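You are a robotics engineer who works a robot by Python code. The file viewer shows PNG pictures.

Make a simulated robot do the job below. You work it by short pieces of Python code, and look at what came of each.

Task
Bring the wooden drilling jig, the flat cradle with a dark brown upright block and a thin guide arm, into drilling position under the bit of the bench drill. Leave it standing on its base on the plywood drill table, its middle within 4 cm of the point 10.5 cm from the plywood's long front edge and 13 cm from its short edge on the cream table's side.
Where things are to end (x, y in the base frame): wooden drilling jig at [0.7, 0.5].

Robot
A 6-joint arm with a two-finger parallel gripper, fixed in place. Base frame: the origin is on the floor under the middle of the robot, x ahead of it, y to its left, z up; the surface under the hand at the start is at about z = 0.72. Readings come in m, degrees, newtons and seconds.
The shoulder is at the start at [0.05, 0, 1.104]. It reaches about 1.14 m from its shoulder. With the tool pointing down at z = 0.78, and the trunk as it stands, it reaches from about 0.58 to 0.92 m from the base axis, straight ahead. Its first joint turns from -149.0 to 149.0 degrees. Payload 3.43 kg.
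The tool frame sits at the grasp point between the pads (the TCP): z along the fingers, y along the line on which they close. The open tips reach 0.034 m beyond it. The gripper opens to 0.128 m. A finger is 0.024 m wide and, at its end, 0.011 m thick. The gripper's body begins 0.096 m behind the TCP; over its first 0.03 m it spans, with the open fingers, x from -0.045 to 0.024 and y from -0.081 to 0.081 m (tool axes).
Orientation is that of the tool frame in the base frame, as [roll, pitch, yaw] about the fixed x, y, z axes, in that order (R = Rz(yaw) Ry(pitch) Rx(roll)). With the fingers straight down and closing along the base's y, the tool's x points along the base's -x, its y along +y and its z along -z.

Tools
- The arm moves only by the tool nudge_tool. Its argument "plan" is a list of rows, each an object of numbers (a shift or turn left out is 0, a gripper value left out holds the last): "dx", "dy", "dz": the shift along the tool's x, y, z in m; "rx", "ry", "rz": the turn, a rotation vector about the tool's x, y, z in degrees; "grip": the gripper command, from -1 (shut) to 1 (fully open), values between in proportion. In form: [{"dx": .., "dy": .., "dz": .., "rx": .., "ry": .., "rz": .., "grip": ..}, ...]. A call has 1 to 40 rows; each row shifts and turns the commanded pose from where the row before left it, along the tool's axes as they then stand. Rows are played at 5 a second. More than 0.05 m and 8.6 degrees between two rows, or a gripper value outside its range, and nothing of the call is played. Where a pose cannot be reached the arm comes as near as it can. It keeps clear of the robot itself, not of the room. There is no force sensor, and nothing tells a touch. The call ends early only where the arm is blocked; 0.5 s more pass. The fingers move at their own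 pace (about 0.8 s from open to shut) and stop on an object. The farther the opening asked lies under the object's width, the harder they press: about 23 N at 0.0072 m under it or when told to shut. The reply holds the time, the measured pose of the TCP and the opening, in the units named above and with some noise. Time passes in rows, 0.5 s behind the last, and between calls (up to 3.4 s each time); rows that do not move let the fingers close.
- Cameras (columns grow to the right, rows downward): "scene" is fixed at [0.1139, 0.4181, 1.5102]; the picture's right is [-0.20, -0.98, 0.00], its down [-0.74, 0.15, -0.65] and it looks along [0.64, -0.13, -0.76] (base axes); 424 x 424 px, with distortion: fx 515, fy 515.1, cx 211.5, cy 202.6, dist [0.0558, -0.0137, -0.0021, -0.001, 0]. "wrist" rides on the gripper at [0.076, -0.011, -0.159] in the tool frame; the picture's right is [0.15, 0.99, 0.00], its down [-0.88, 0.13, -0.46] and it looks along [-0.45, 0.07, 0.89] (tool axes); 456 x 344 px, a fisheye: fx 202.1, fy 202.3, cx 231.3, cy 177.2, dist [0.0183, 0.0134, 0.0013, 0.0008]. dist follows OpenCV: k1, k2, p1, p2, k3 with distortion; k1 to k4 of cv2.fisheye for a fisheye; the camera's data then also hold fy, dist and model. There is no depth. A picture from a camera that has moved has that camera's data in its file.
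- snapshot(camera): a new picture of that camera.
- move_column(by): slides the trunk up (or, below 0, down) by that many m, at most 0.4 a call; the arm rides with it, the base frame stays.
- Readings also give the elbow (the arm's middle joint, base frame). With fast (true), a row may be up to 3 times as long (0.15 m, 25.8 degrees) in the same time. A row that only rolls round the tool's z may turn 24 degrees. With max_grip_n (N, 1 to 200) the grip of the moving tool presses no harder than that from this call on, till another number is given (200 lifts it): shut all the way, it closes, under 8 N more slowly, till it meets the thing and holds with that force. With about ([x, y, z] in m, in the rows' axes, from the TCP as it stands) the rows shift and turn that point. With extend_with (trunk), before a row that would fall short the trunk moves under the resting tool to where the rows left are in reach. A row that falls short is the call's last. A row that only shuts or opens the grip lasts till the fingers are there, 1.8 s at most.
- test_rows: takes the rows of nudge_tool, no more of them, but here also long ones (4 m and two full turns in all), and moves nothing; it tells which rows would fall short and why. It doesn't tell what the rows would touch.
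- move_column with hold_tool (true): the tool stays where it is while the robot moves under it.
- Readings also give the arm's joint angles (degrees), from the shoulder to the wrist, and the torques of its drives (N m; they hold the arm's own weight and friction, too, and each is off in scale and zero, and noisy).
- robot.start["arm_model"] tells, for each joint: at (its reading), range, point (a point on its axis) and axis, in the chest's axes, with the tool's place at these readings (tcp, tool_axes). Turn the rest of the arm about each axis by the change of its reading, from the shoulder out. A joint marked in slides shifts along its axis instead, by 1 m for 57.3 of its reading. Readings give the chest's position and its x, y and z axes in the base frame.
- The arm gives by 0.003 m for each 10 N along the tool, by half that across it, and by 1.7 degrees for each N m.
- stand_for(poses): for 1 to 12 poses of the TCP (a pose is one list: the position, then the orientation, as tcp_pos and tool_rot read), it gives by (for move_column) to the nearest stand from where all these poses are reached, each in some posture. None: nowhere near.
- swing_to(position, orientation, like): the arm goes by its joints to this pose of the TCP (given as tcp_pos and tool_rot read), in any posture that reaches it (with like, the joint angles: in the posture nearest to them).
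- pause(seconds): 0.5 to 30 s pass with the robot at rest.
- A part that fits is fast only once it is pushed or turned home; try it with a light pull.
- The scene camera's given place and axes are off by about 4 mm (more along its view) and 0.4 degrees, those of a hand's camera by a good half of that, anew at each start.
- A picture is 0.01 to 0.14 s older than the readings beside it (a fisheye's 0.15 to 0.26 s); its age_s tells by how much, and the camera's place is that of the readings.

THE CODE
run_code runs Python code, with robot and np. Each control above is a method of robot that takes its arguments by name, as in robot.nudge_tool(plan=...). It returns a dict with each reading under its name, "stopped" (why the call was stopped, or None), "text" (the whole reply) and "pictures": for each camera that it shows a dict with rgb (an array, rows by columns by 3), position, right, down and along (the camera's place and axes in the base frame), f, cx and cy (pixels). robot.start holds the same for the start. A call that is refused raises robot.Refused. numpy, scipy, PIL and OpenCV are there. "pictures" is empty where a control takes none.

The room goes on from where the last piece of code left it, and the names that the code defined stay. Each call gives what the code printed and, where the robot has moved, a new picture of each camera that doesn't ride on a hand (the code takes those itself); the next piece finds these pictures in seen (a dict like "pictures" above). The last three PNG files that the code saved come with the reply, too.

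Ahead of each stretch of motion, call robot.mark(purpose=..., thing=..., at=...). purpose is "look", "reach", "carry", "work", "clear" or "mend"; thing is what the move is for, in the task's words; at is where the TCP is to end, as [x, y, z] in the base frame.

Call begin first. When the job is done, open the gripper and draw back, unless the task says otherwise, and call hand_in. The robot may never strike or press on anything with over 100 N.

Request:
begin()

```text
The code runs in /workdir/runs/start0.
time: 0.0
tcp_pos: [0.6836, 0.0324, 1.0002]
tool_rot: [179.9, 0.0, -180.0]
gripper_width: 0.1277
joint angles: [-3.0, 102.6, 0.0, 7.5, 0.0, -102.6, 3.0]
joint torques: [-0.82, 18.57, -1.04, 6.14, -0.06, -0.08, 0.0]
elbow: [0.5875, 0.0309, 1.2221]
trunk travel left (down, up): [-0.579, 0.131]
chest position: [-0.0007, -0.0006, 1.1046]
chest axes: [[1.0, -0.0002, 0.0001], [0.0002, 1.0, 0.0], [-0.0001, 0.0, 1.0]]
at 0 s; pictures: scene
```

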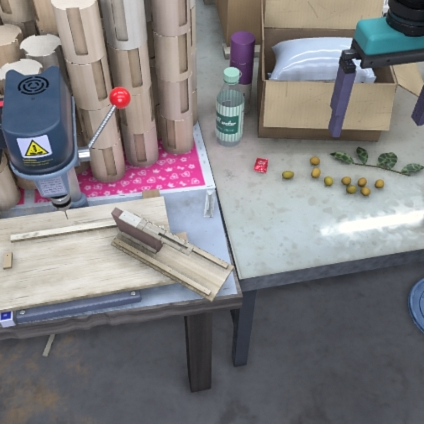

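```python
import cv2, json
from PIL import Image
print({k:v for k,v in robot.start.items() if k not in('pictures',)})
s=robot.start['pictures']['scene']
print({k:v for k,v in s.items() if k!='rgb'})
im=Image.fromarray(s['rgb']); im.resize((1272,1272),Image.LANCZOS).save('s0.png')
im.crop((0,160,260,340)).resize((1560,1080),Image.BICUBIC).save('s0c.png')
w=robot.snapshot(camera='wrist')
print(w['text'])
wp=w['pictures']['wrist']
print({k:v for k,v in wp.items() if k!='rgb'})
Image.fromarray(wp['rgb']).resize((1368,1032),Image.LANCZOS).save('w0.png')
```

```text
{'stopped': None, 'text': 'time: 0.0\ntcp_pos: [0.6836, 0.0324, 1.0002]\ntool_rot: [179.9, 0.0, -180.0]\ngripper_width: 0.1277\njoint angles: [-3.0, 102.6, 0.0, 7.5, 0.0, -102.6, 3.0]\njoint torques: [-0.82, 18.57, -1.04, 6.14, -0.06, -0.08, 0.0]\nelbow: [0.5875, 0.0309, 1.2221]\ntrunk travel left (down, up): [-0.579, 0.131]\nchest position: [-0.0007, -0.0006, 1.1046]\nchest axes: [[1.0, -0.0002, 0.0001], [0.0002, 1.0, 0.0], [-0.0001, 0.0, 1.0]]', 'time': 0.0, 'tcp_pos': [0.6836, 0.0324, 1.0002], 'tool_rot': [179.9, 0.0, -180.0], 'gripper_width': 0.1277, 'joint angles': [-3.0, 102.6, 0.0, 7.5, 0.0, -102.6, 3.0], 'joint torques': [-0.82, 18.57, -1.04, 6.14, -0.06, -0.08, 0.0], 'elbow': [0.5875, 0.0309, 1.2221], 'trunk travel left (down, up)': [-0.579, 0.131], 'chest position': [-0.0007, -0.0006, 1.1046], 'chest axes': [[1.0, -0.0002, 0.0001], [0.0002, 1.0, 0.0], [-0.0001, 0.0, 1.0]], 'arm_model': {'at': [-2.98, 102.61, 0.0, 7.48, 0.0, -102.61, 2.99], 'range': [[-147.0, 147.0], [38.0, 138.0], [0.0, 0.0], [0.0, 22.0], [-164.0, 164.0], [-115.0, 115.0], [-172.0, 172.0]], 'point': [[0.0501, 0.0, -0.1298], [0.0501, 0.0, 0.0002], [0.4399, 0.0203, 0.0875], [0.5866, 0.0279, 0.1203], [0.5866, 0.0279, 0.1203], [0.6841, 0.033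, 0.1422], [0.6841, 0.033, 0.0772]], 'axis': [[-0.0001, 0.0, -1.0], [0.052, -0.9986, 0.0], [0.0, 0.0, 0.0], [0.9746, 0.0507, 0.2183], [0.9746, 0.0507, 0.2183], [0.052, -0.9986, 0.0], [0.0, -0.0001, -1.0]], 'slides': [False, False, False, True, False, False, False], 'tcp': [0.6841, 0.033, -0.1038], 'tool_axes': [[-1.0, 0.0001, 0.0], [0.0001, 1.0, -0.0001], [0.0, -0.0001, -1.0]]}}
{'position': array([0.1139, 0.4181, 1.5102]), 'right': array([-0.1981, -0.9802,  0.    ]), 'down': array([-0.743 ,  0.1502, -0.6522]), 'along': array([ 0.6393, -0.1292, -0.758 ]), 'f': 515.0, 'cx': 211.5, 'cy': 202.6, 'fy': 515.1, 'dist': array([ 0.0558, -0.0137, -0.0021, -0.001 ,  0.    ]), 'model': 'radial', 'age_s': 0.098}
taken
{'position': array([0.6067, 0.0212, 1.1597]), 'right': array([-1.455e-01,  9.894e-01, -3.000e-04]), 'down': array([0.8809, 0.1297, 0.4552]), 'along': array([ 0.4504,  0.0659, -0.8904]), 'f': 202.1, 'cx': 231.3, 'cy': 177.2, 'fy': 202.3, 'dist': array([0.0183, 0.0134, 0.0013, 0.0008]), 'model': 'fisheye', 'age_s': 0.182}
at 0 s; pictures: s0.png, s0c.png, w0.png
```

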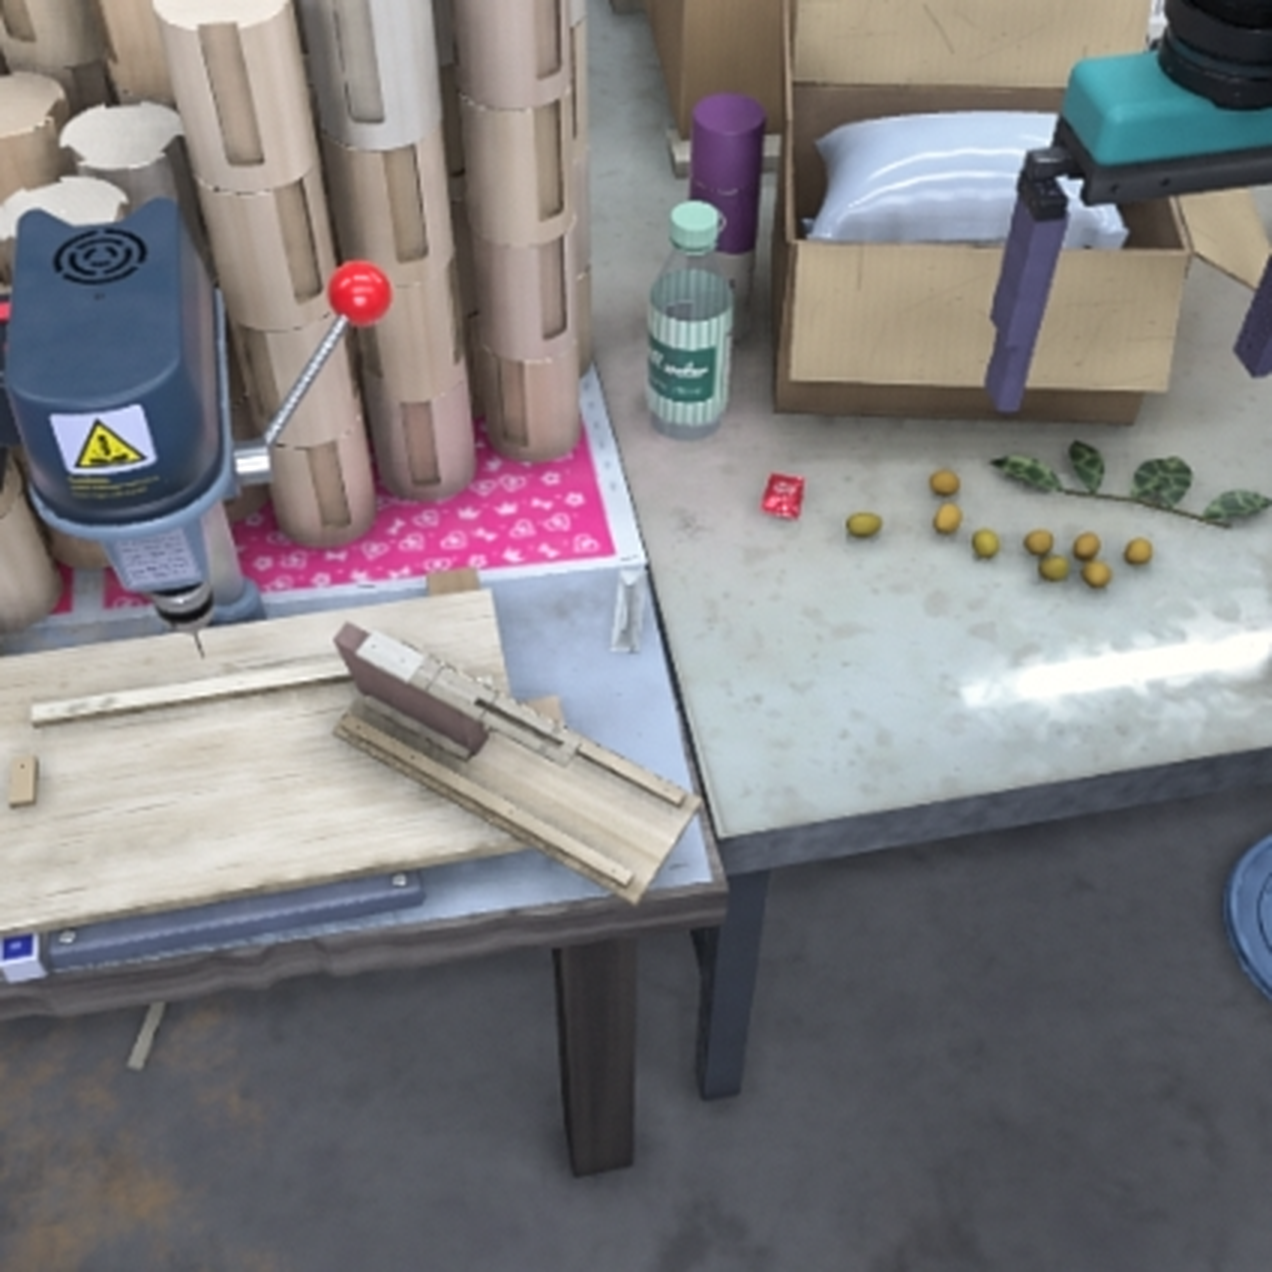

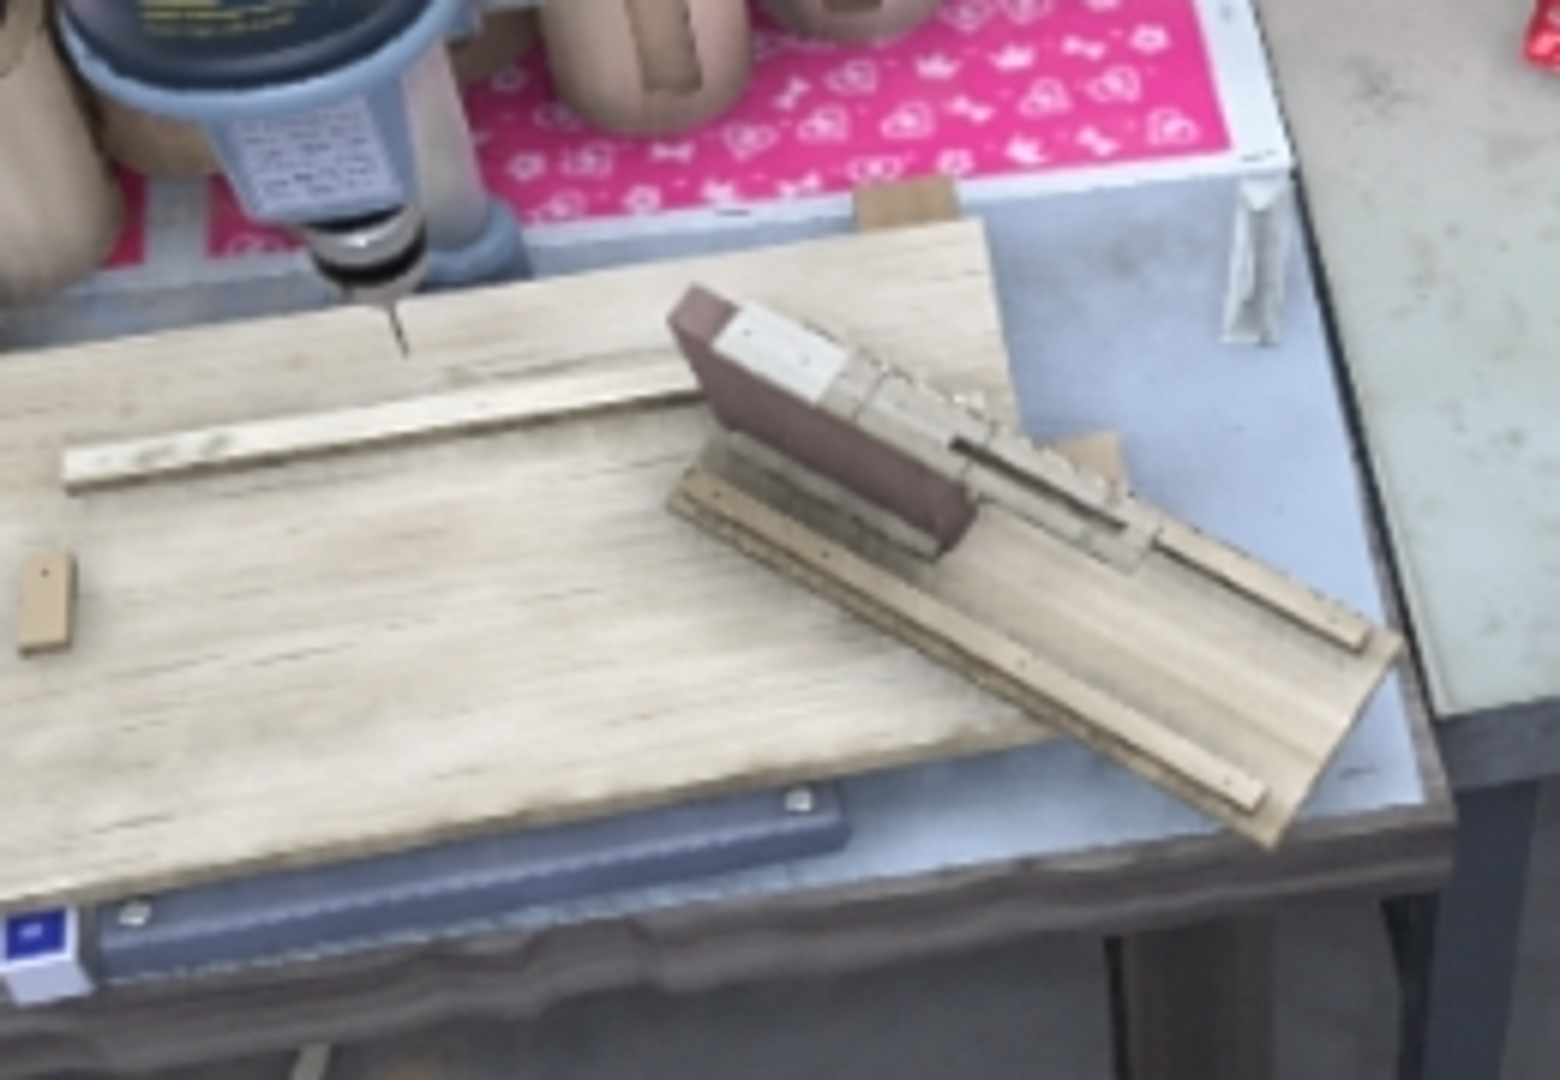

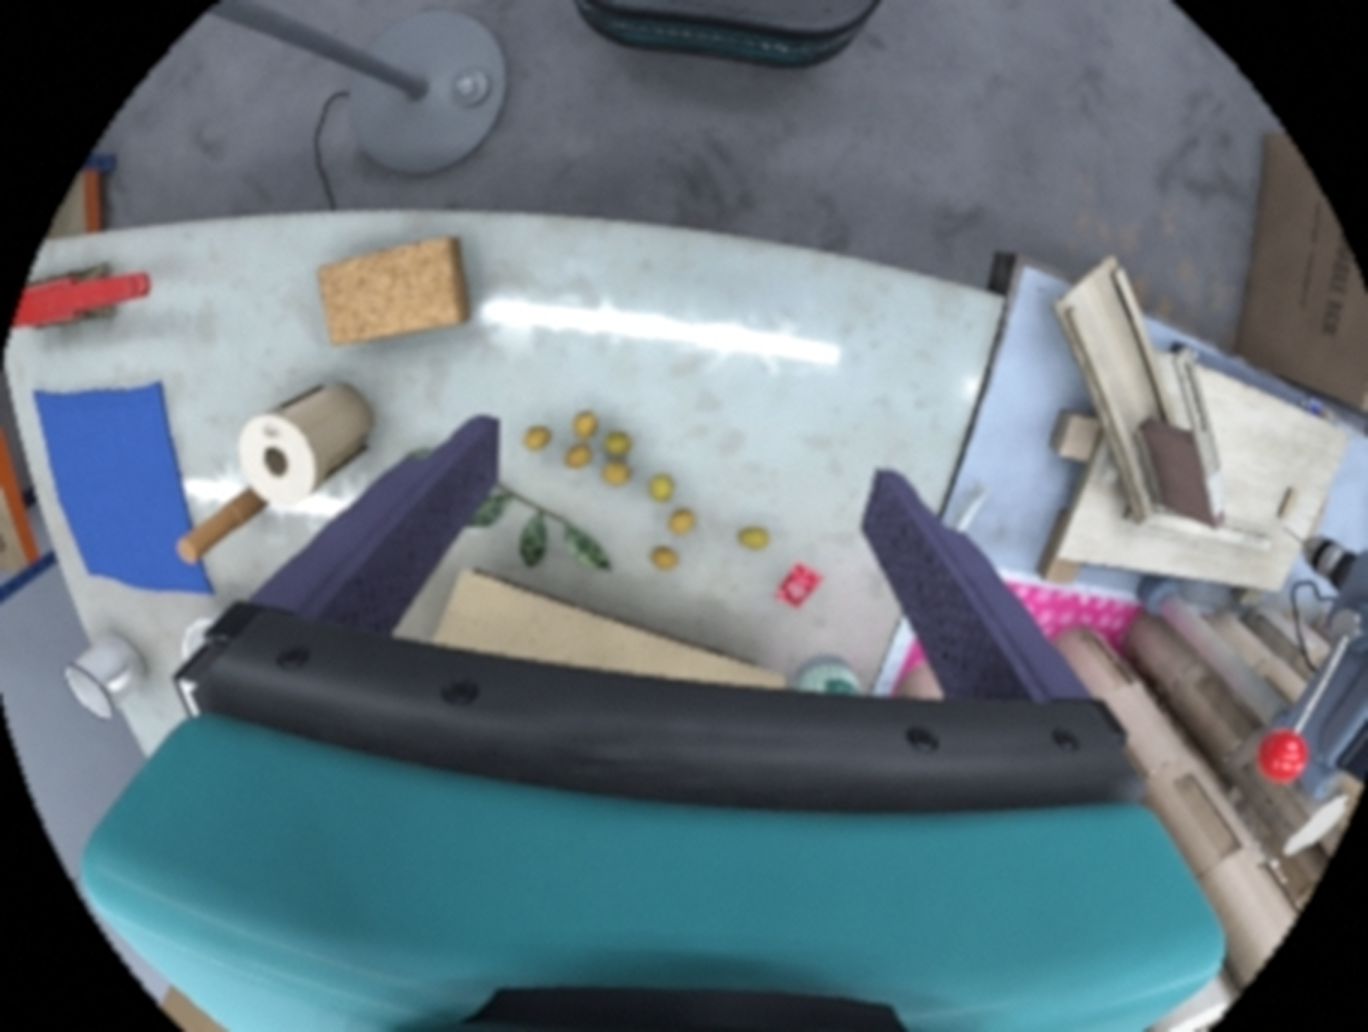

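```python
from scipy.spatial.transform import Rotation as Rot
def avg(cam,n=8):
    ps=[robot.snapshot(camera=cam)['pictures'][cam] for _ in range(n)]
    p=dict(ps[-1]); p['rgb']=np.clip(np.mean([q['rgb'].astype(float) for q in ps],0),0,255).astype(np.uint8)
    for k in('position','right','down','along'): p[k]=np.mean([q[k] for q in ps],0)
    return p
def Kof(p): return np.array([[p['f'],0,p['cx']],[0,p['fy'],p['cy']],[0,0,1.]])
def Rof(p):
    R=np.array([p['right'],p['down'],p['along']]).T
    u,_,vt=np.linalg.svd(R); return u@vt
def ray(p,uv):
    pt=np.array(uv,float).reshape(1,1,2)
    if p['model']=='fisheye': n=cv2.fisheye.undistortPoints(pt,Kof(p),np.array(p['dist'],float))
    else: n=cv2.undistortPoints(pt,Kof(p),np.array(p['dist'],float))
    d=Rof(p)@np.array([n[0,0,0],n[0,0,1],1]); return d/np.linalg.norm(d)
def proj(p,P):
    P=np.atleast_2d(np.array(P,float)); c=(P-p['position'])@Rof(p)
    if p['model']=='fisheye':
        r=np.hypot(c[:,0],c[:,1]); th=np.arctan2(r,c[:,2]); k=p['dist']
        td=th*(1+k[0]*th**2+k[1]*th**4+k[2]*th**6+k[3]*th**8)
        return np.c_[p['f']*td*c[:,0]/r+p['cx'],p['fy']*td*c[:,1]/r+p['cy']]
    return cv2.projectPoints(c,np.zeros(3),np.zeros(3),Kof(p),np.array(p['dist'],float))[0].reshape(-1,2)
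def onz(p,uv,z):
    d=ray(p,uv); return p['position']+d*(z-p['position'][2])/d[2]
def tri(*obs):
    A=np.zeros((3,3));b=np.zeros(3)
    for p,uv in obs:
        d=ray(p,uv);M=np.eye(3)-np.outer(d,d);A+=M;b+=M@p['position']
    X=np.linalg.solve(A,b)
    return X.round(4),[ (proj(p,X)[0]-uv).round(1).tolist() for p,uv in obs]
def crop(p,box,sc,name,pts=None,grid=10,lines=None):
    x0,y0,x1,y1=box
    a=cv2.resize(p['rgb'][y0:y1,x0:x1],None,fx=sc,fy=sc,interpolation=cv2.INTER_CUBIC)
    a=np.ascontiguousarray(a)
    T=lambda u,v:(int(round((u-x0+.5)*sc-.5)),int(round((v-y0+.5)*sc-.5)))
    if grid:
        for u in range((x0//grid+1)*grid,x1,grid):
            cv2.line(a,T(u,y0-.5),(T(u,y0)[0],12),(255,255,0),1); cv2.putText(a,str(u),(T(u,y0)[0]-12,26),0,.4,(255,255,0),1)
        for v in range((y0//grid+1)*grid,y1,grid):
            cv2.line(a,(0,T(x0,v)[1]),(12,T(x0,v)[1]),(255,255,0),1); cv2.putText(a,str(v),(14,T(x0,v)[1]+4),0,.4,(255,255,0),1)
    if pts is not None:
        for u,v in pts: cv2.circle(a,T(u,v),4,(255,0,0),1)
    if lines is not None:
        for L in lines:
            for i in range(len(L)-1): cv2.line(a,T(*L[i]),T(*L[i+1]),(0,255,0),1,cv2.LINE_AA)
    Image.fromarray(a).save(name)
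S0=avg('scene');W0=avg('wrist')
crop(S0,(90,180,250,320),8,'a.png')
crop(W0,(326,70,456,220),8,'b.png')
crop(S0,(0,50,150,260),6,'c.png')
```

```text
at 0 s; pictures: a.png, b.png, c.png
```

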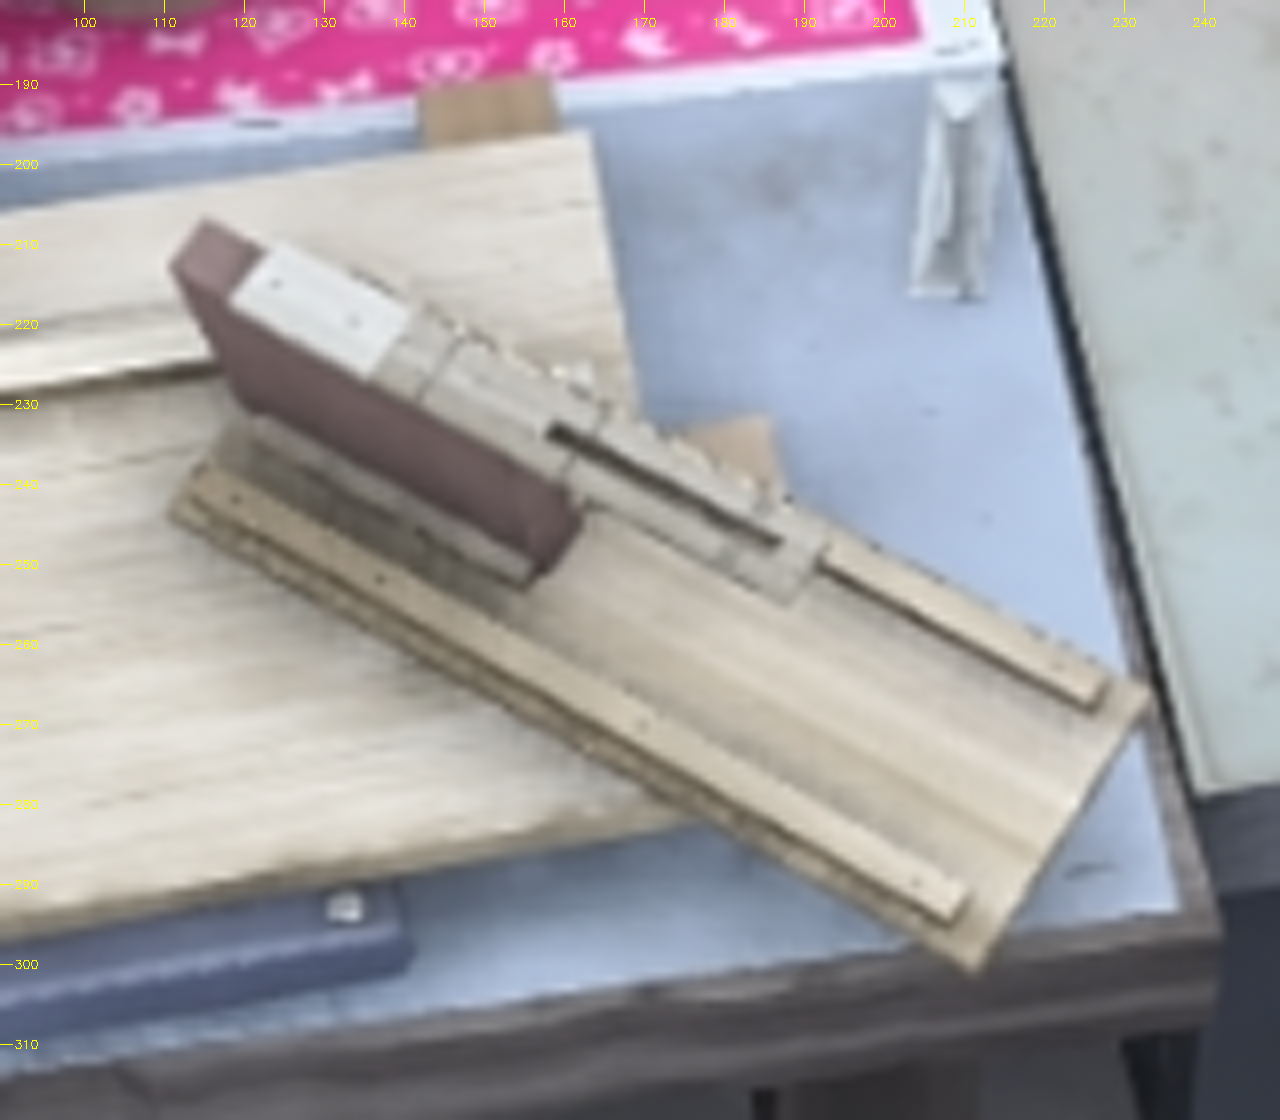

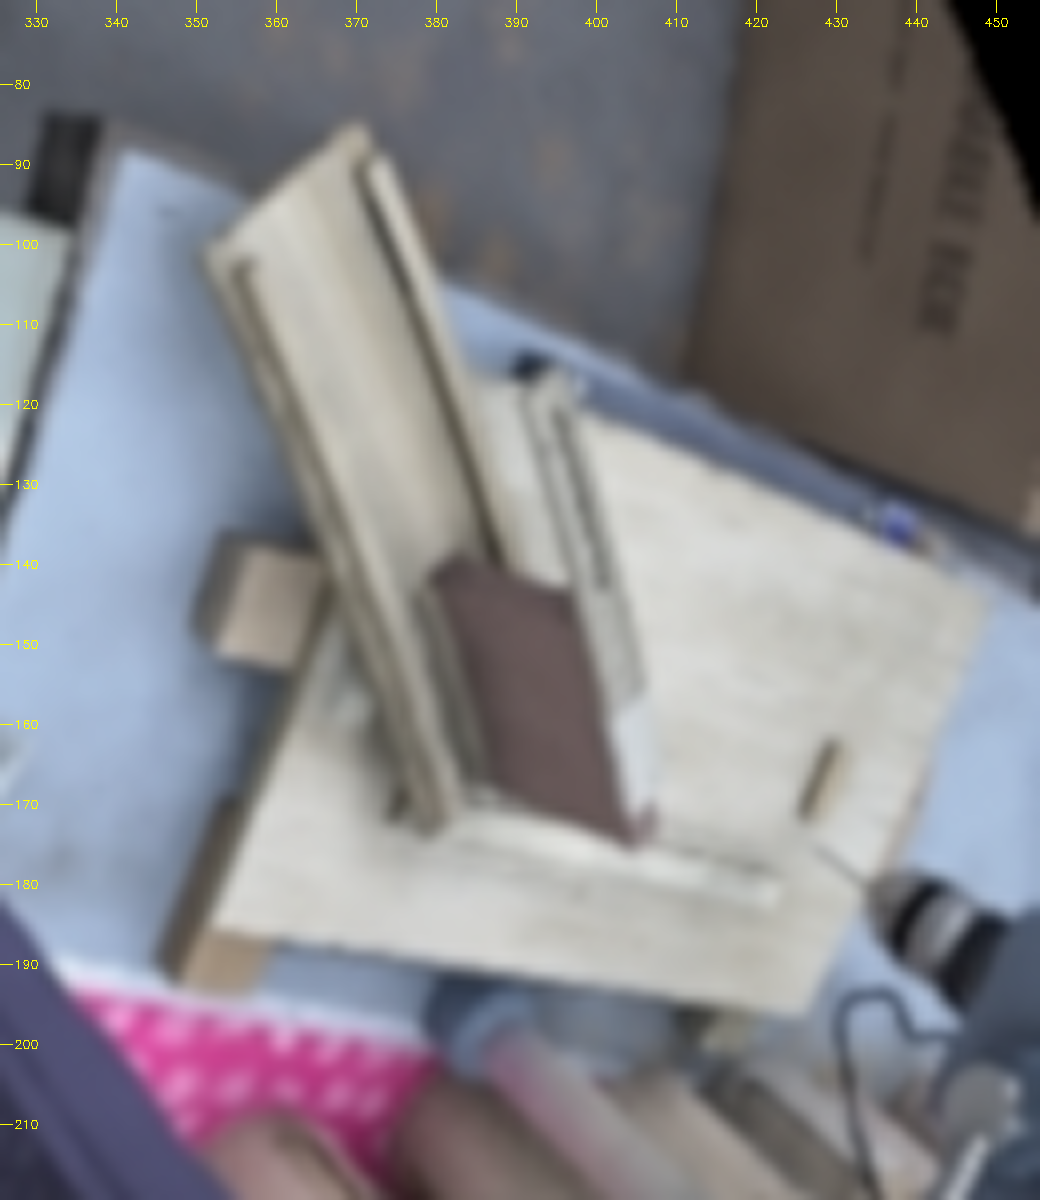

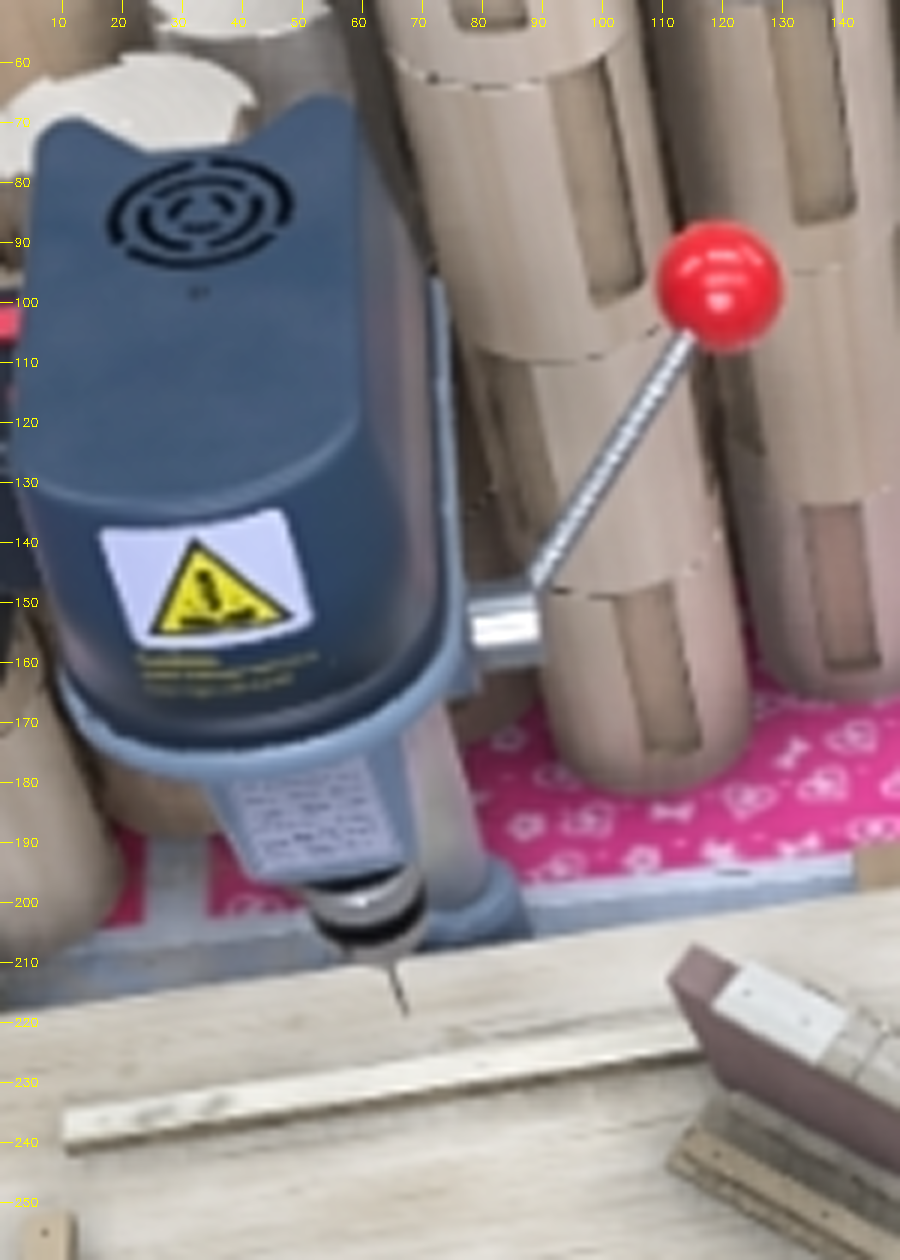

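```python
pairs={
'jig near-front corner':((211.5,301),(370,84.7)),
'jig near-back corner':((233.3,265.8),(351,101.3)),
'jig far-back corner?':((139,208),(379,174.5)),
'ply back right':((163,195.7),(352,185.5)),
'block top far-back':((115.3,206.7),(404.5,175.5)),
'block top far-front':((110.5,212.7),(407.7,172.5)),
'arm tip front':((188.5,255),(396,115.5)),
'arm tip back':((193,248),(391,118.5)),
'slot near':((187,247.3),(395,120)),
'slot far':((158,233.2),(401,143)),
'bit tip':((67.5,218.7),(427,175.3)),
'red ball':((119.6,97),(427,251.3)),
'fence left end front':((10.3,239.5),(423,179)),
'table corner blue':((237,293),(341,88)),
'stop block':((186,231.5),(352.3,151)),
'olive':((287.5,174.3),(250.7,179)),
'red packet':((261,165),(266,195)),
'white plate corner front near':((135.5,226.3),(406,156.5)),
'white plate corner back near':((140.5,219),(402,159)),
}
for k,(a,b) in pairs.items(): print(k,*tri((S0,a),(W0,b)))
```

```text
jig near-front corner [0.5411 0.3293 0.7471] [[1.4, 1.3], [0.7, 1.3]]
jig near-back corner [0.5934 0.2802 0.7608] [[1.4, 1.3], [0.7, 1.4]]
jig far-back corner? [0.743  0.4263 0.7742] [[1.2, 2.0], [0.5, 1.6]]
ply back right [0.7973 0.3776 0.7414] [[0.4, 0.7], [0.2, 0.5]]
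block top far-back [0.7148 0.4662 0.8213] [[0.9, 1.6], [0.4, 1.2]]
block top far-front [0.7055 0.4758 0.819 ] [[0.7, 1.3], [0.3, 1.0]]
arm tip front [0.5894 0.359  0.8234] [[0.6, 0.7], [0.3, 0.6]]
arm tip back [0.6002 0.3488 0.8233] [[1.1, 1.3], [0.6, 1.3]]
slot near [0.6004 0.3583 0.827 ] [[1.3, 1.6], [0.7, 1.5]]
slot far [0.6413 0.4013 0.8248] [[0.7, 1.0], [0.3, 0.9]]
bit tip [0.6963 0.5463 0.831 ] [[0.7, 1.3], [0.3, 0.9]]
red ball [0.7939 0.4297 0.995 ] [[0.0, 0.2], [0.0, 0.2]]
fence left end front [0.7343 0.6622 0.7513] [[1.0, 2.0], [0.4, 1.2]]
table corner blue [0.5685 0.277  0.7098] [[1.7, 1.4], [0.8, 1.4]]
stop block [0.7084 0.3462 0.7293] [[0.7, 0.9], [0.3, 0.8]]
olive [0.8343 0.1047 0.7087] [[0.5, 0.6], [0.3, 0.6]]
red packet [0.8743 0.1537 0.7087] [[0.1, 0.1], [0.0, 0.1]]
white plate corner front near [0.6663 0.4371 0.8227] [[0.2, 0.4], [0.1, 0.3]]
white plate corner back near [0.6761 0.4262 0.825 ] [[0.9, 1.5], [0.4, 1.2]]
at 0 s; pictures: none, as the robot has not moved
```

```python
crop(W0,(396,160,456,290),9,'b.png')
for k,(a,b) in {'hub end':((89,154),(447,208)),'chuck tip':((65,209),(435,181)),'lever low':((90,146),(449,213)),'small block near-right':((11.5,267),(429.5,162.3)),'small block far-right':((12,252),(426,171)),'purple-blue tag':((5.5,315.5),(438,135))}.items(): print(k,*tri((S0,a),(W0,b)))
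for z in (0.742,0.748):
  print('z',z)
  for k,uv in {'ply BR':(163,195.7),'ply right edge':(169.3,231),'ply back left':(0,219.5),'ply front a':(170,281.5),'ply front b':(90,294.5),'ply front c':(0,308),'fence front bottom L':(10.8,242),'fence front bottom R':(115,226.5),'jig far front':(110.5,243.5),'jig near front':(211.5,301),'jig near back':(233.3,265.8)}.items():
    print('  ',k,onz(S0,uv,z).round(4))
for z in (0.822,):
  for k,uv in {'blk far back':(115.3,206.7),'blk far front':(110.5,212.7),'arm tip front':(188.5,255),'slot far':(158,233.2),'slot near':(187,247.3),'blk near front top':(156,239)}.items(): print(k,onz(S0,uv,z).round(4))
```

```text
hub end [0.7179 0.489  0.9525] [[0.1, 0.4], [0.1, 0.3]]
chuck tip [0.6953 0.5452 0.8603] [[0.1, 0.2], [0.0, 0.1]]
lever low [0.7225 0.4851 0.9644] [[0.1, 0.4], [0.1, 0.3]]
small block near-right [0.6756 0.6583 0.749 ] [[0.9, 1.6], [0.3, 0.9]]
small block far-right [0.7059 0.6581 0.751 ] [[1.0, 1.9], [0.4, 1.1]]
purple-blue tag [0.5871 0.6657 0.7369] [[1.5, 2.3], [0.5, 1.4]]
z 0.742
   ply BR [0.7986 0.3781 0.742 ]
   ply right edge [0.7085 0.3788 0.742 ]
   ply back left [0.7993 0.6884 0.742 ]
   ply front a [0.5988 0.3936 0.742 ]
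   ply front b [0.6006 0.5303 0.742 ]
   ply front c [0.6049 0.6763 0.742 ]
   fence front bottom L [0.7409 0.6661 0.742 ]
   fence front bottom R [0.7394 0.4775 0.742 ]
   jig far front [0.7013 0.4887 0.742 ]
   jig near front [0.5469 0.3306 0.742 ]
   jig near back [0.6087 0.2785 0.742 ]
z 0.748
   ply BR [0.7933 0.3785 0.748 ]
   ply right edge [0.7039 0.3791 0.748 ]
   ply back left [0.794  0.6863 0.748 ]
   ply front a [0.595  0.3938 0.748 ]
   ply front b [0.5968 0.5294 0.748 ]
   ply front c [0.601  0.6743 0.748 ]
   fence front bottom L [0.736  0.6642 0.748 ]
   fence front bottom R [0.7345 0.4771 0.748 ]
   jig far front [0.6967 0.4881 0.748 ]
   jig near front [0.5435 0.3312 0.748 ]
   jig near back [0.6048 0.2796 0.748 ]
blk far back [0.7183 0.4674 0.822 ]
blk far front [0.7062 0.4766 0.822 ]
arm tip front [0.5919 0.3595 0.822 ]
slot far [0.6457 0.4021 0.822 ]
slot near [0.6075 0.3593 0.822 ]
blk near front top [0.6344 0.4069 0.822 ]
at 0 s; pictures: b.png
```

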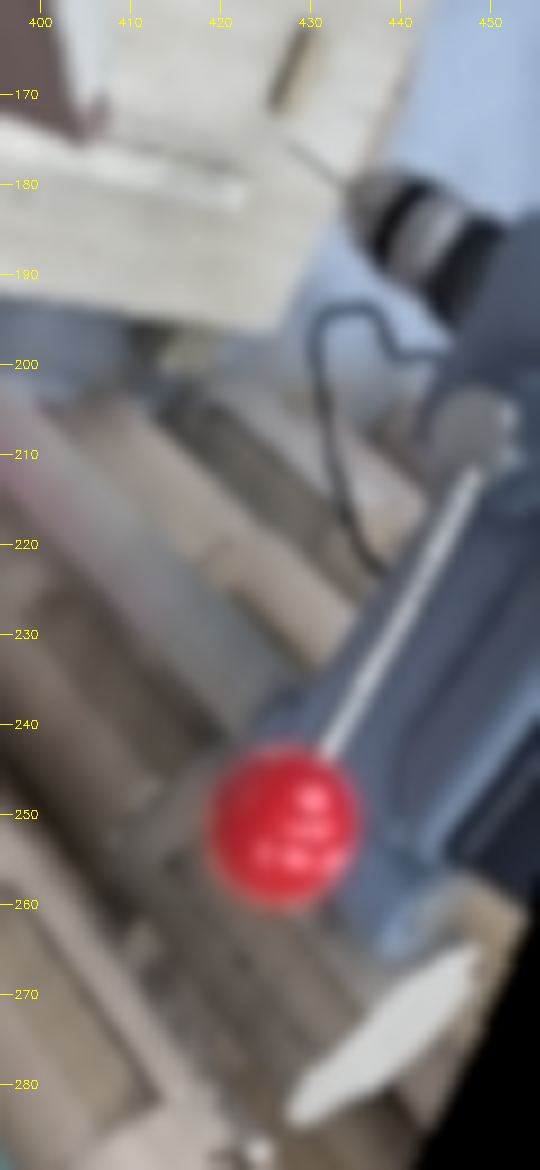

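```python
def toolR(az,tilt):
    R0=np.array([[-1,0,0],[0,1,0],[0,0,-1.]])
    return Rot.from_euler('z',az,degrees=True)*Rot.from_euler('y',-tilt,degrees=True)*Rot.from_matrix(R0)
def rows_of(p0,R0,poses,grips=None):
    rows=[];p=np.array(p0,float);R=R0
    for i,(q,Q) in enumerate(poses):
        d=R.inv().apply(np.array(q)-p); r=(R.inv()*Q).as_rotvec(degrees=True)
        row=dict(dx=d[0],dy=d[1],dz=d[2],rx=r[0],ry=r[1],rz=r[2]); row={k:float(v) for k,v in row.items()}
        if grips is not None: row['grip']=float(grips[i])
        rows.append(row);p=np.array(q,float);R=Q
    return rows
ease=lambda t:0.5-0.5*np.cos(np.pi*np.clip(t,0,1))
g_of=lambda w:2*w/0.128-1
cp=np.array(robot.start['tcp_pos']);cR=toolR(0,0)
az=45.7;u=np.array([np.cos(np.radians(az)),np.sin(np.radians(az)),0])
G=np.array([0.657,0.4155,0.80])
H=G-0.03*u+[0,0,0.085]
print(H,toolR(az,50).as_matrix().round(3),toolR(az,50).as_euler('xyz',degrees=True))
N=15
poses=[];gr=[]
for i in range(1,N+1):
    s=ease(i/N)
    p=cp+(H-cp)*s; p[2]=cp[2]+(H[2]-cp[2])*s**1.8
    poses.append((p,toolR(az*s,50*s)));gr.append(1+(g_of(0.06)-1)*s)
rows=rows_of(cp,cR,poses,gr)
print(max(np.linalg.norm([r['dx'],r['dy'],r['dz']]) for r in rows),max(np.linalg.norm([r['rx'],r['ry'],r['rz']]) for r in rows))
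print(robot.test_rows(plan=rows)['text'])
ext=rows+rows_of(*poses[-1],[(G,toolR(az,50)),(G+[0,0,0.01],toolR(az,50)),([0.68,0.47,0.81],toolR(80,50)),([0.697,0.53,0.80],toolR(90,50)),([0.697,0.42,0.89],toolR(90,50))])
print(robot.test_rows(plan=ext)['text'])
```

```text
[0.63604754 0.39402922 0.885     ] [[-0.449 -0.716  0.535]
 [-0.46   0.698  0.548]
 [-0.766  0.    -0.643]] [-180.    50.  -134.3]
0.04010580977740077 7.079472501330853
would fall short: row 11 (row 11: joint 3 at its end (1 is at the shoulder); short by 0.011 m and 2.0 degrees; another posture of the arm reaches the last pose; with extend_with the robot looks for a place from which the rows are in reach)
would fall short: row 11 (row 11: joint 3 at its end (1 is at the shoulder); short by 0.011 m and 2.0 degrees; another posture of the arm reaches the last pose; with extend_with the robot looks for a place from which the rows are in reach)
at 0 s; pictures: scene
```

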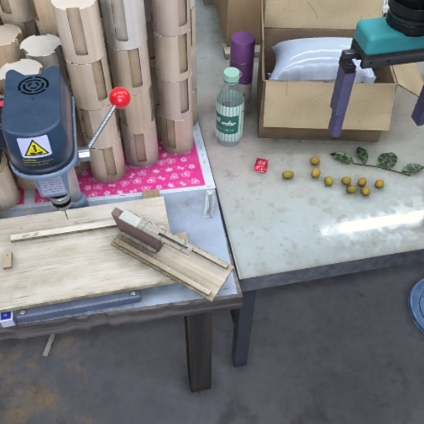

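```python
H=G+[0,0,0.085]
def wristd(p,R): return np.linalg.norm(np.array(p)-0.246*R.as_matrix()[:,2]-[0.05,0,1.104])
poses=[];gr=[]
for i in range(1,N+1):
    s=ease(i/N)
    p=cp+(H-cp)*s; p[2]=cp[2]+(H[2]-cp[2])*s**1.8; p[0]+=0.02*np.sin(np.pi*s)
    poses.append((p,toolR(az*s,50*s)));gr.append(1+(g_of(0.06)-1)*s)
print([round(wristd(*x),3) for x in poses])
rows=rows_of(cp,cR,poses,gr)
print(robot.test_rows(plan=rows)['text'])
ext=rows+rows_of(*poses[-1],[(G,toolR(az,50)),(G+[0,0,0.01],toolR(az,50)),([0.68,0.47,0.81],toolR(80,50)),([0.697,0.53,0.80],toolR(90,50)),([0.697,0.42,0.89],toolR(90,50))])
print(robot.test_rows(plan=ext)['text'])
# clearance of hand box to lever ball / hub
def clear(p,R,X):
    q=R.inv().apply(np.array(X)-p)
    lo=np.array([-0.05,-0.09,-0.26]);hi=np.array([0.10,0.09,-0.096])
    return np.linalg.norm(np.maximum(np.maximum(lo-q,q-hi),0))
ball=[0.794,0.43,0.995];hub=[0.718,0.489,0.9525]
print([round(clear(*x,ball),3) for x in poses])
```

```text
[np.float64(0.648), np.float64(0.644), np.float64(0.636), np.float64(0.626), np.float64(0.614), np.float64(0.601), np.float64(0.587), np.float64(0.575), np.float64(0.564), np.float64(0.557), np.float64(0.553), np.float64(0.552), np.float64(0.553), np.float64(0.555), np.float64(0.555)]
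every row is in reach
every row is in reach
[np.float64(0.325), np.float64(0.314), np.float64(0.296), np.float64(0.274), np.float64(0.249), np.float64(0.225), np.float64(0.205), np.float64(0.193), np.float64(0.188), np.float64(0.182), np.float64(0.173), np.float64(0.164), np.float64(0.155), np.float64(0.15), np.float64(0.148)]
at 0 s; pictures: scene
```

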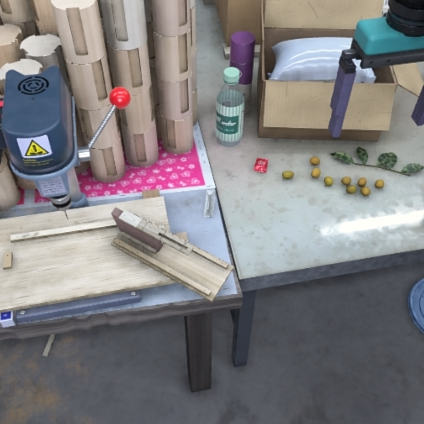

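```python
robot.mark(purpose='reach',thing='wooden drilling jig',at=[float(x) for x in H])
r=robot.nudge_tool(plan=rows);print(r['text'],r['stopped'])
cp,cR=poses[-1]
W1=avg('wrist');S1=avg('scene')
crop(W1,(0,0,456,344),3,'a.png',grid=20)
crop(W1,(150,40,350,250),6,'b.png')
crop(S1,(0,130,300,400),4,'c.png',grid=20)
```

```text
time: 3.5
tcp_pos: [0.6565, 0.4169, 0.8855]
tool_rot: [-180.0, 49.8, -134.2]
gripper_width: 0.0601
joint angles: [-30.6, 83.8, 0.0, 2.0, 19.5, -36.7, -25.8]
joint torques: [-0.36, 16.96, -1.48, -2.5, 0.25, 0.78, -0.01]
elbow: [0.4409, 0.2304, 1.0571]
joints allow a turn about the tool's z of: [200.0, -140.0]
trunk travel left (down, up): [-0.579, 0.131]
chest position: [-0.0007, -0.0006, 1.1046]
chest axes: [[1.0, -0.0002, 0.0001], [0.0002, 1.0, 0.0], [-0.0001, 0.0, 1.0]] None
at 4 s; pictures: scene, a.png, b.png, c.png
```

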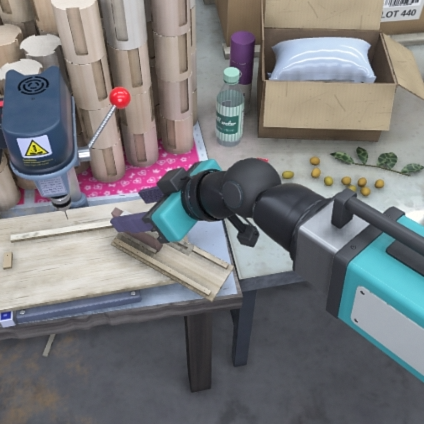

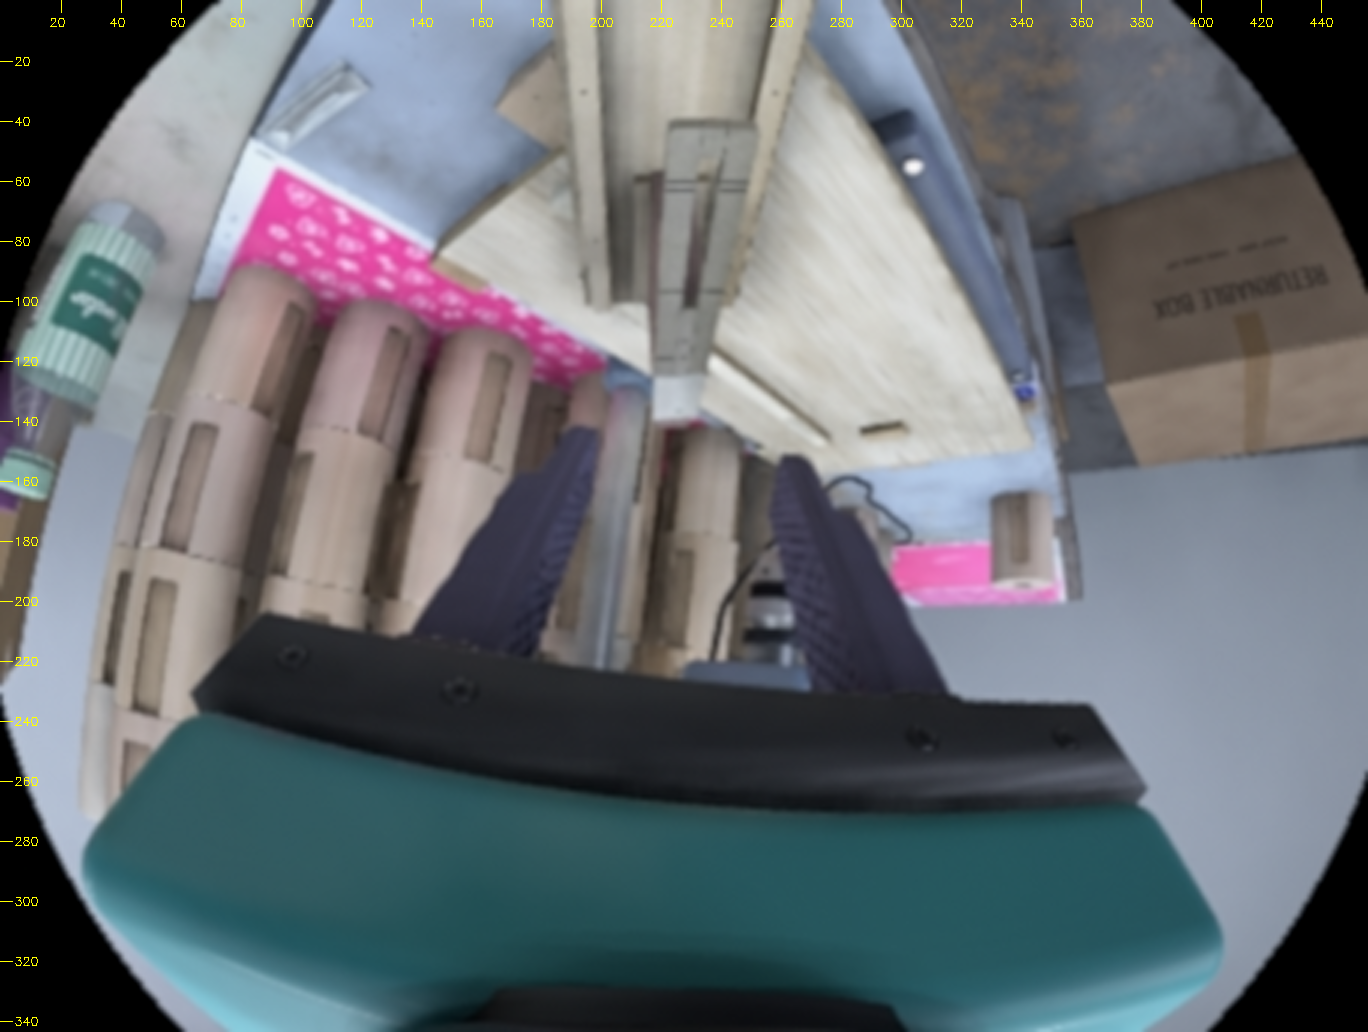

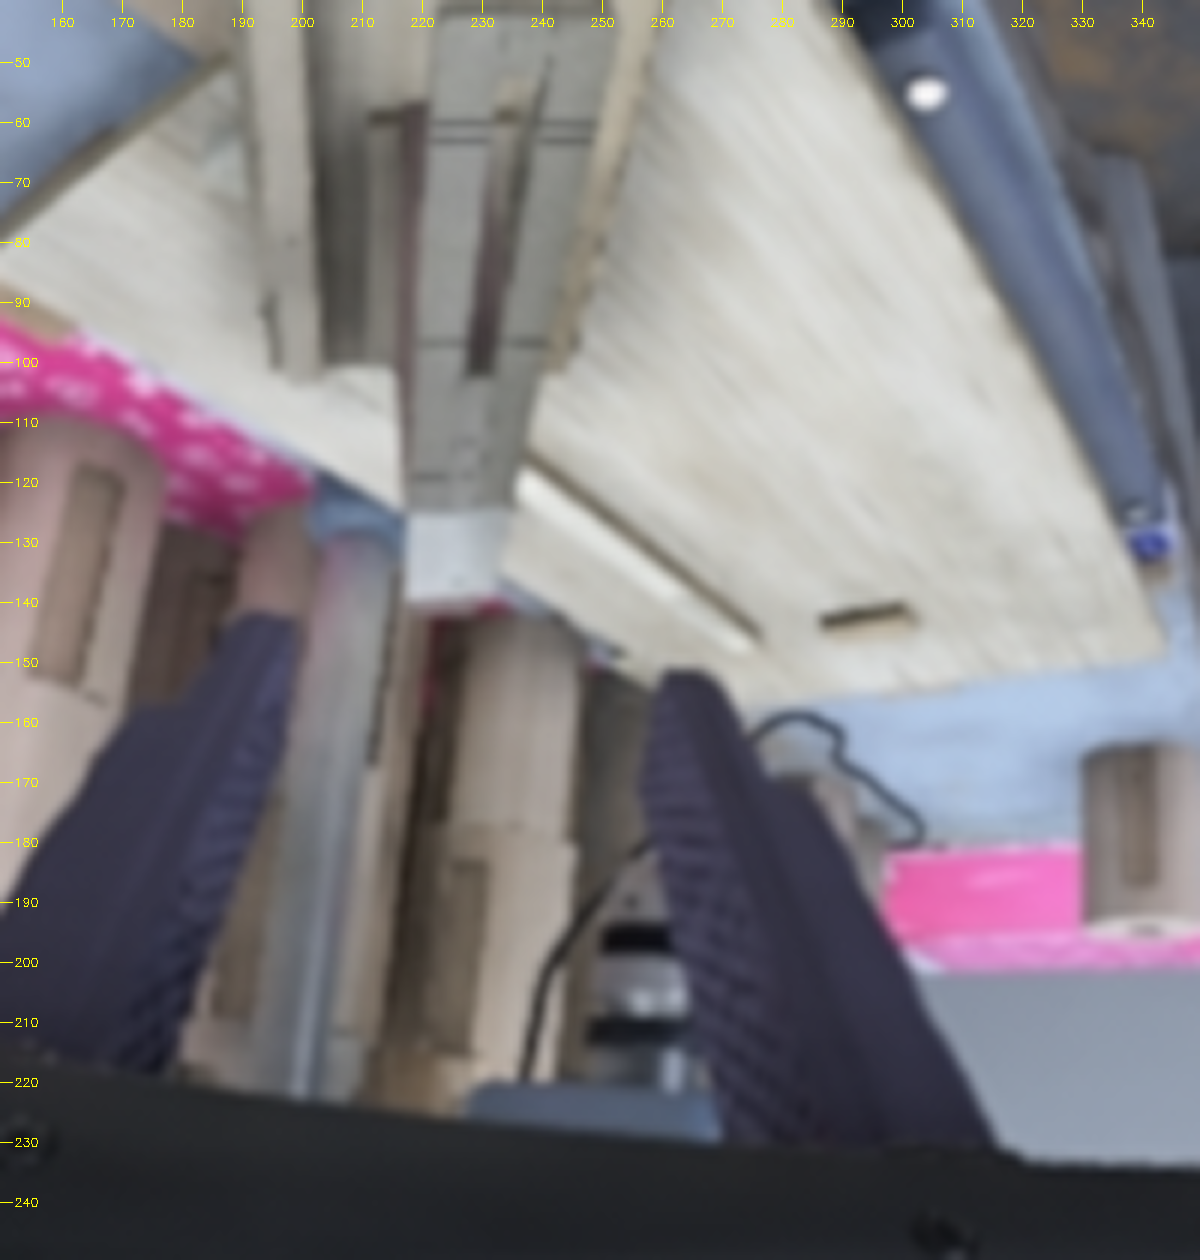

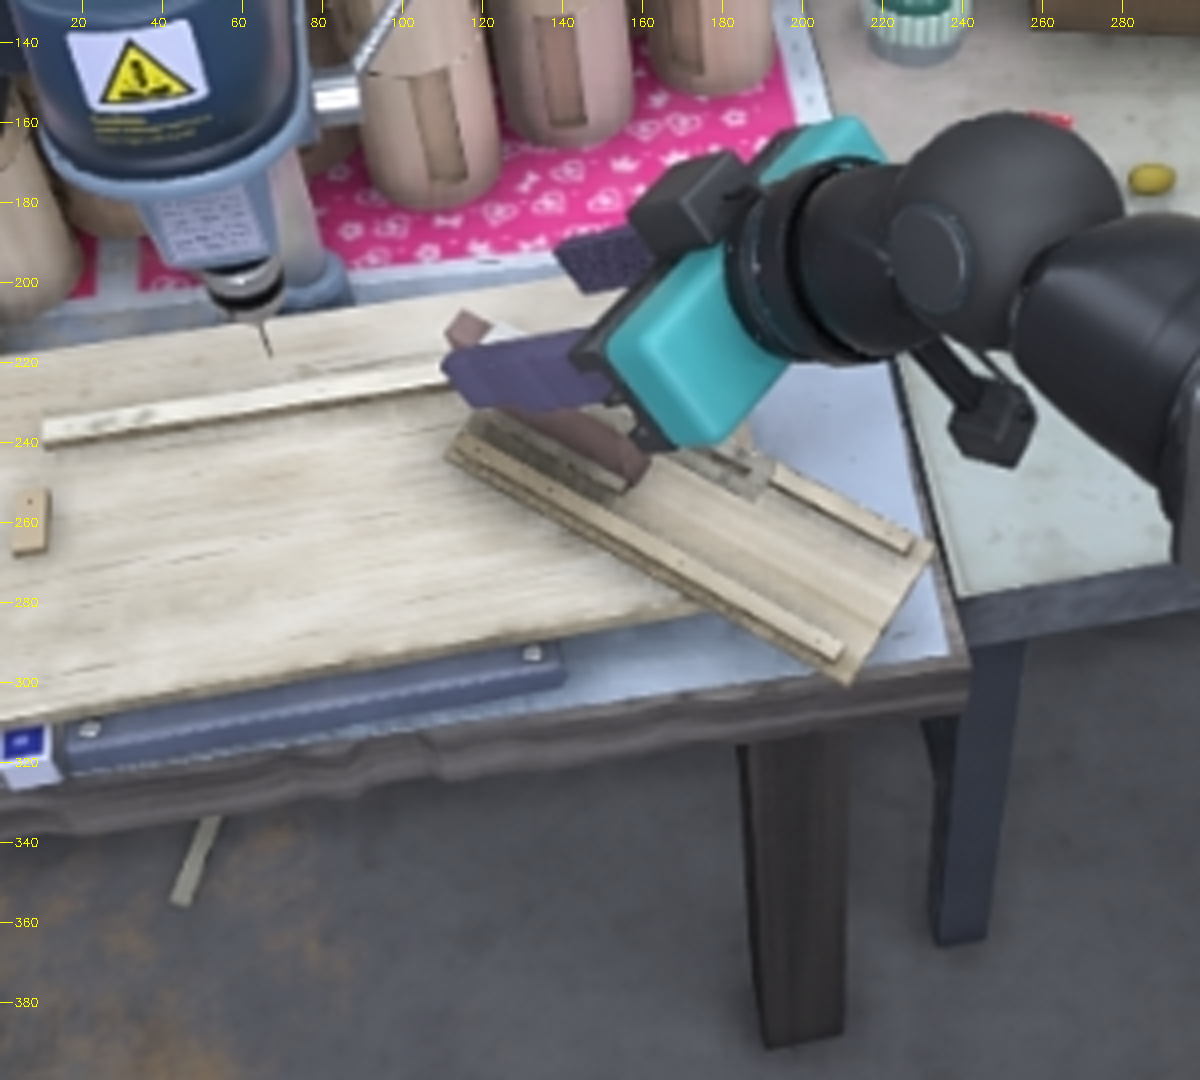

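```python
crop(W1,(160,0,290,150),9,'a.png')
crop(S0,(105,200,195,270),14,'b.png',grid=5)
crop(W0,(355,130,415,190),18,'c.png',grid=5)
print(W1['position'],W1['along'])
```

```text
[0.545  0.2843 0.9287] [ 0.6298  0.7421 -0.2294]
at 4 s; pictures: a.png, b.png, c.png
```

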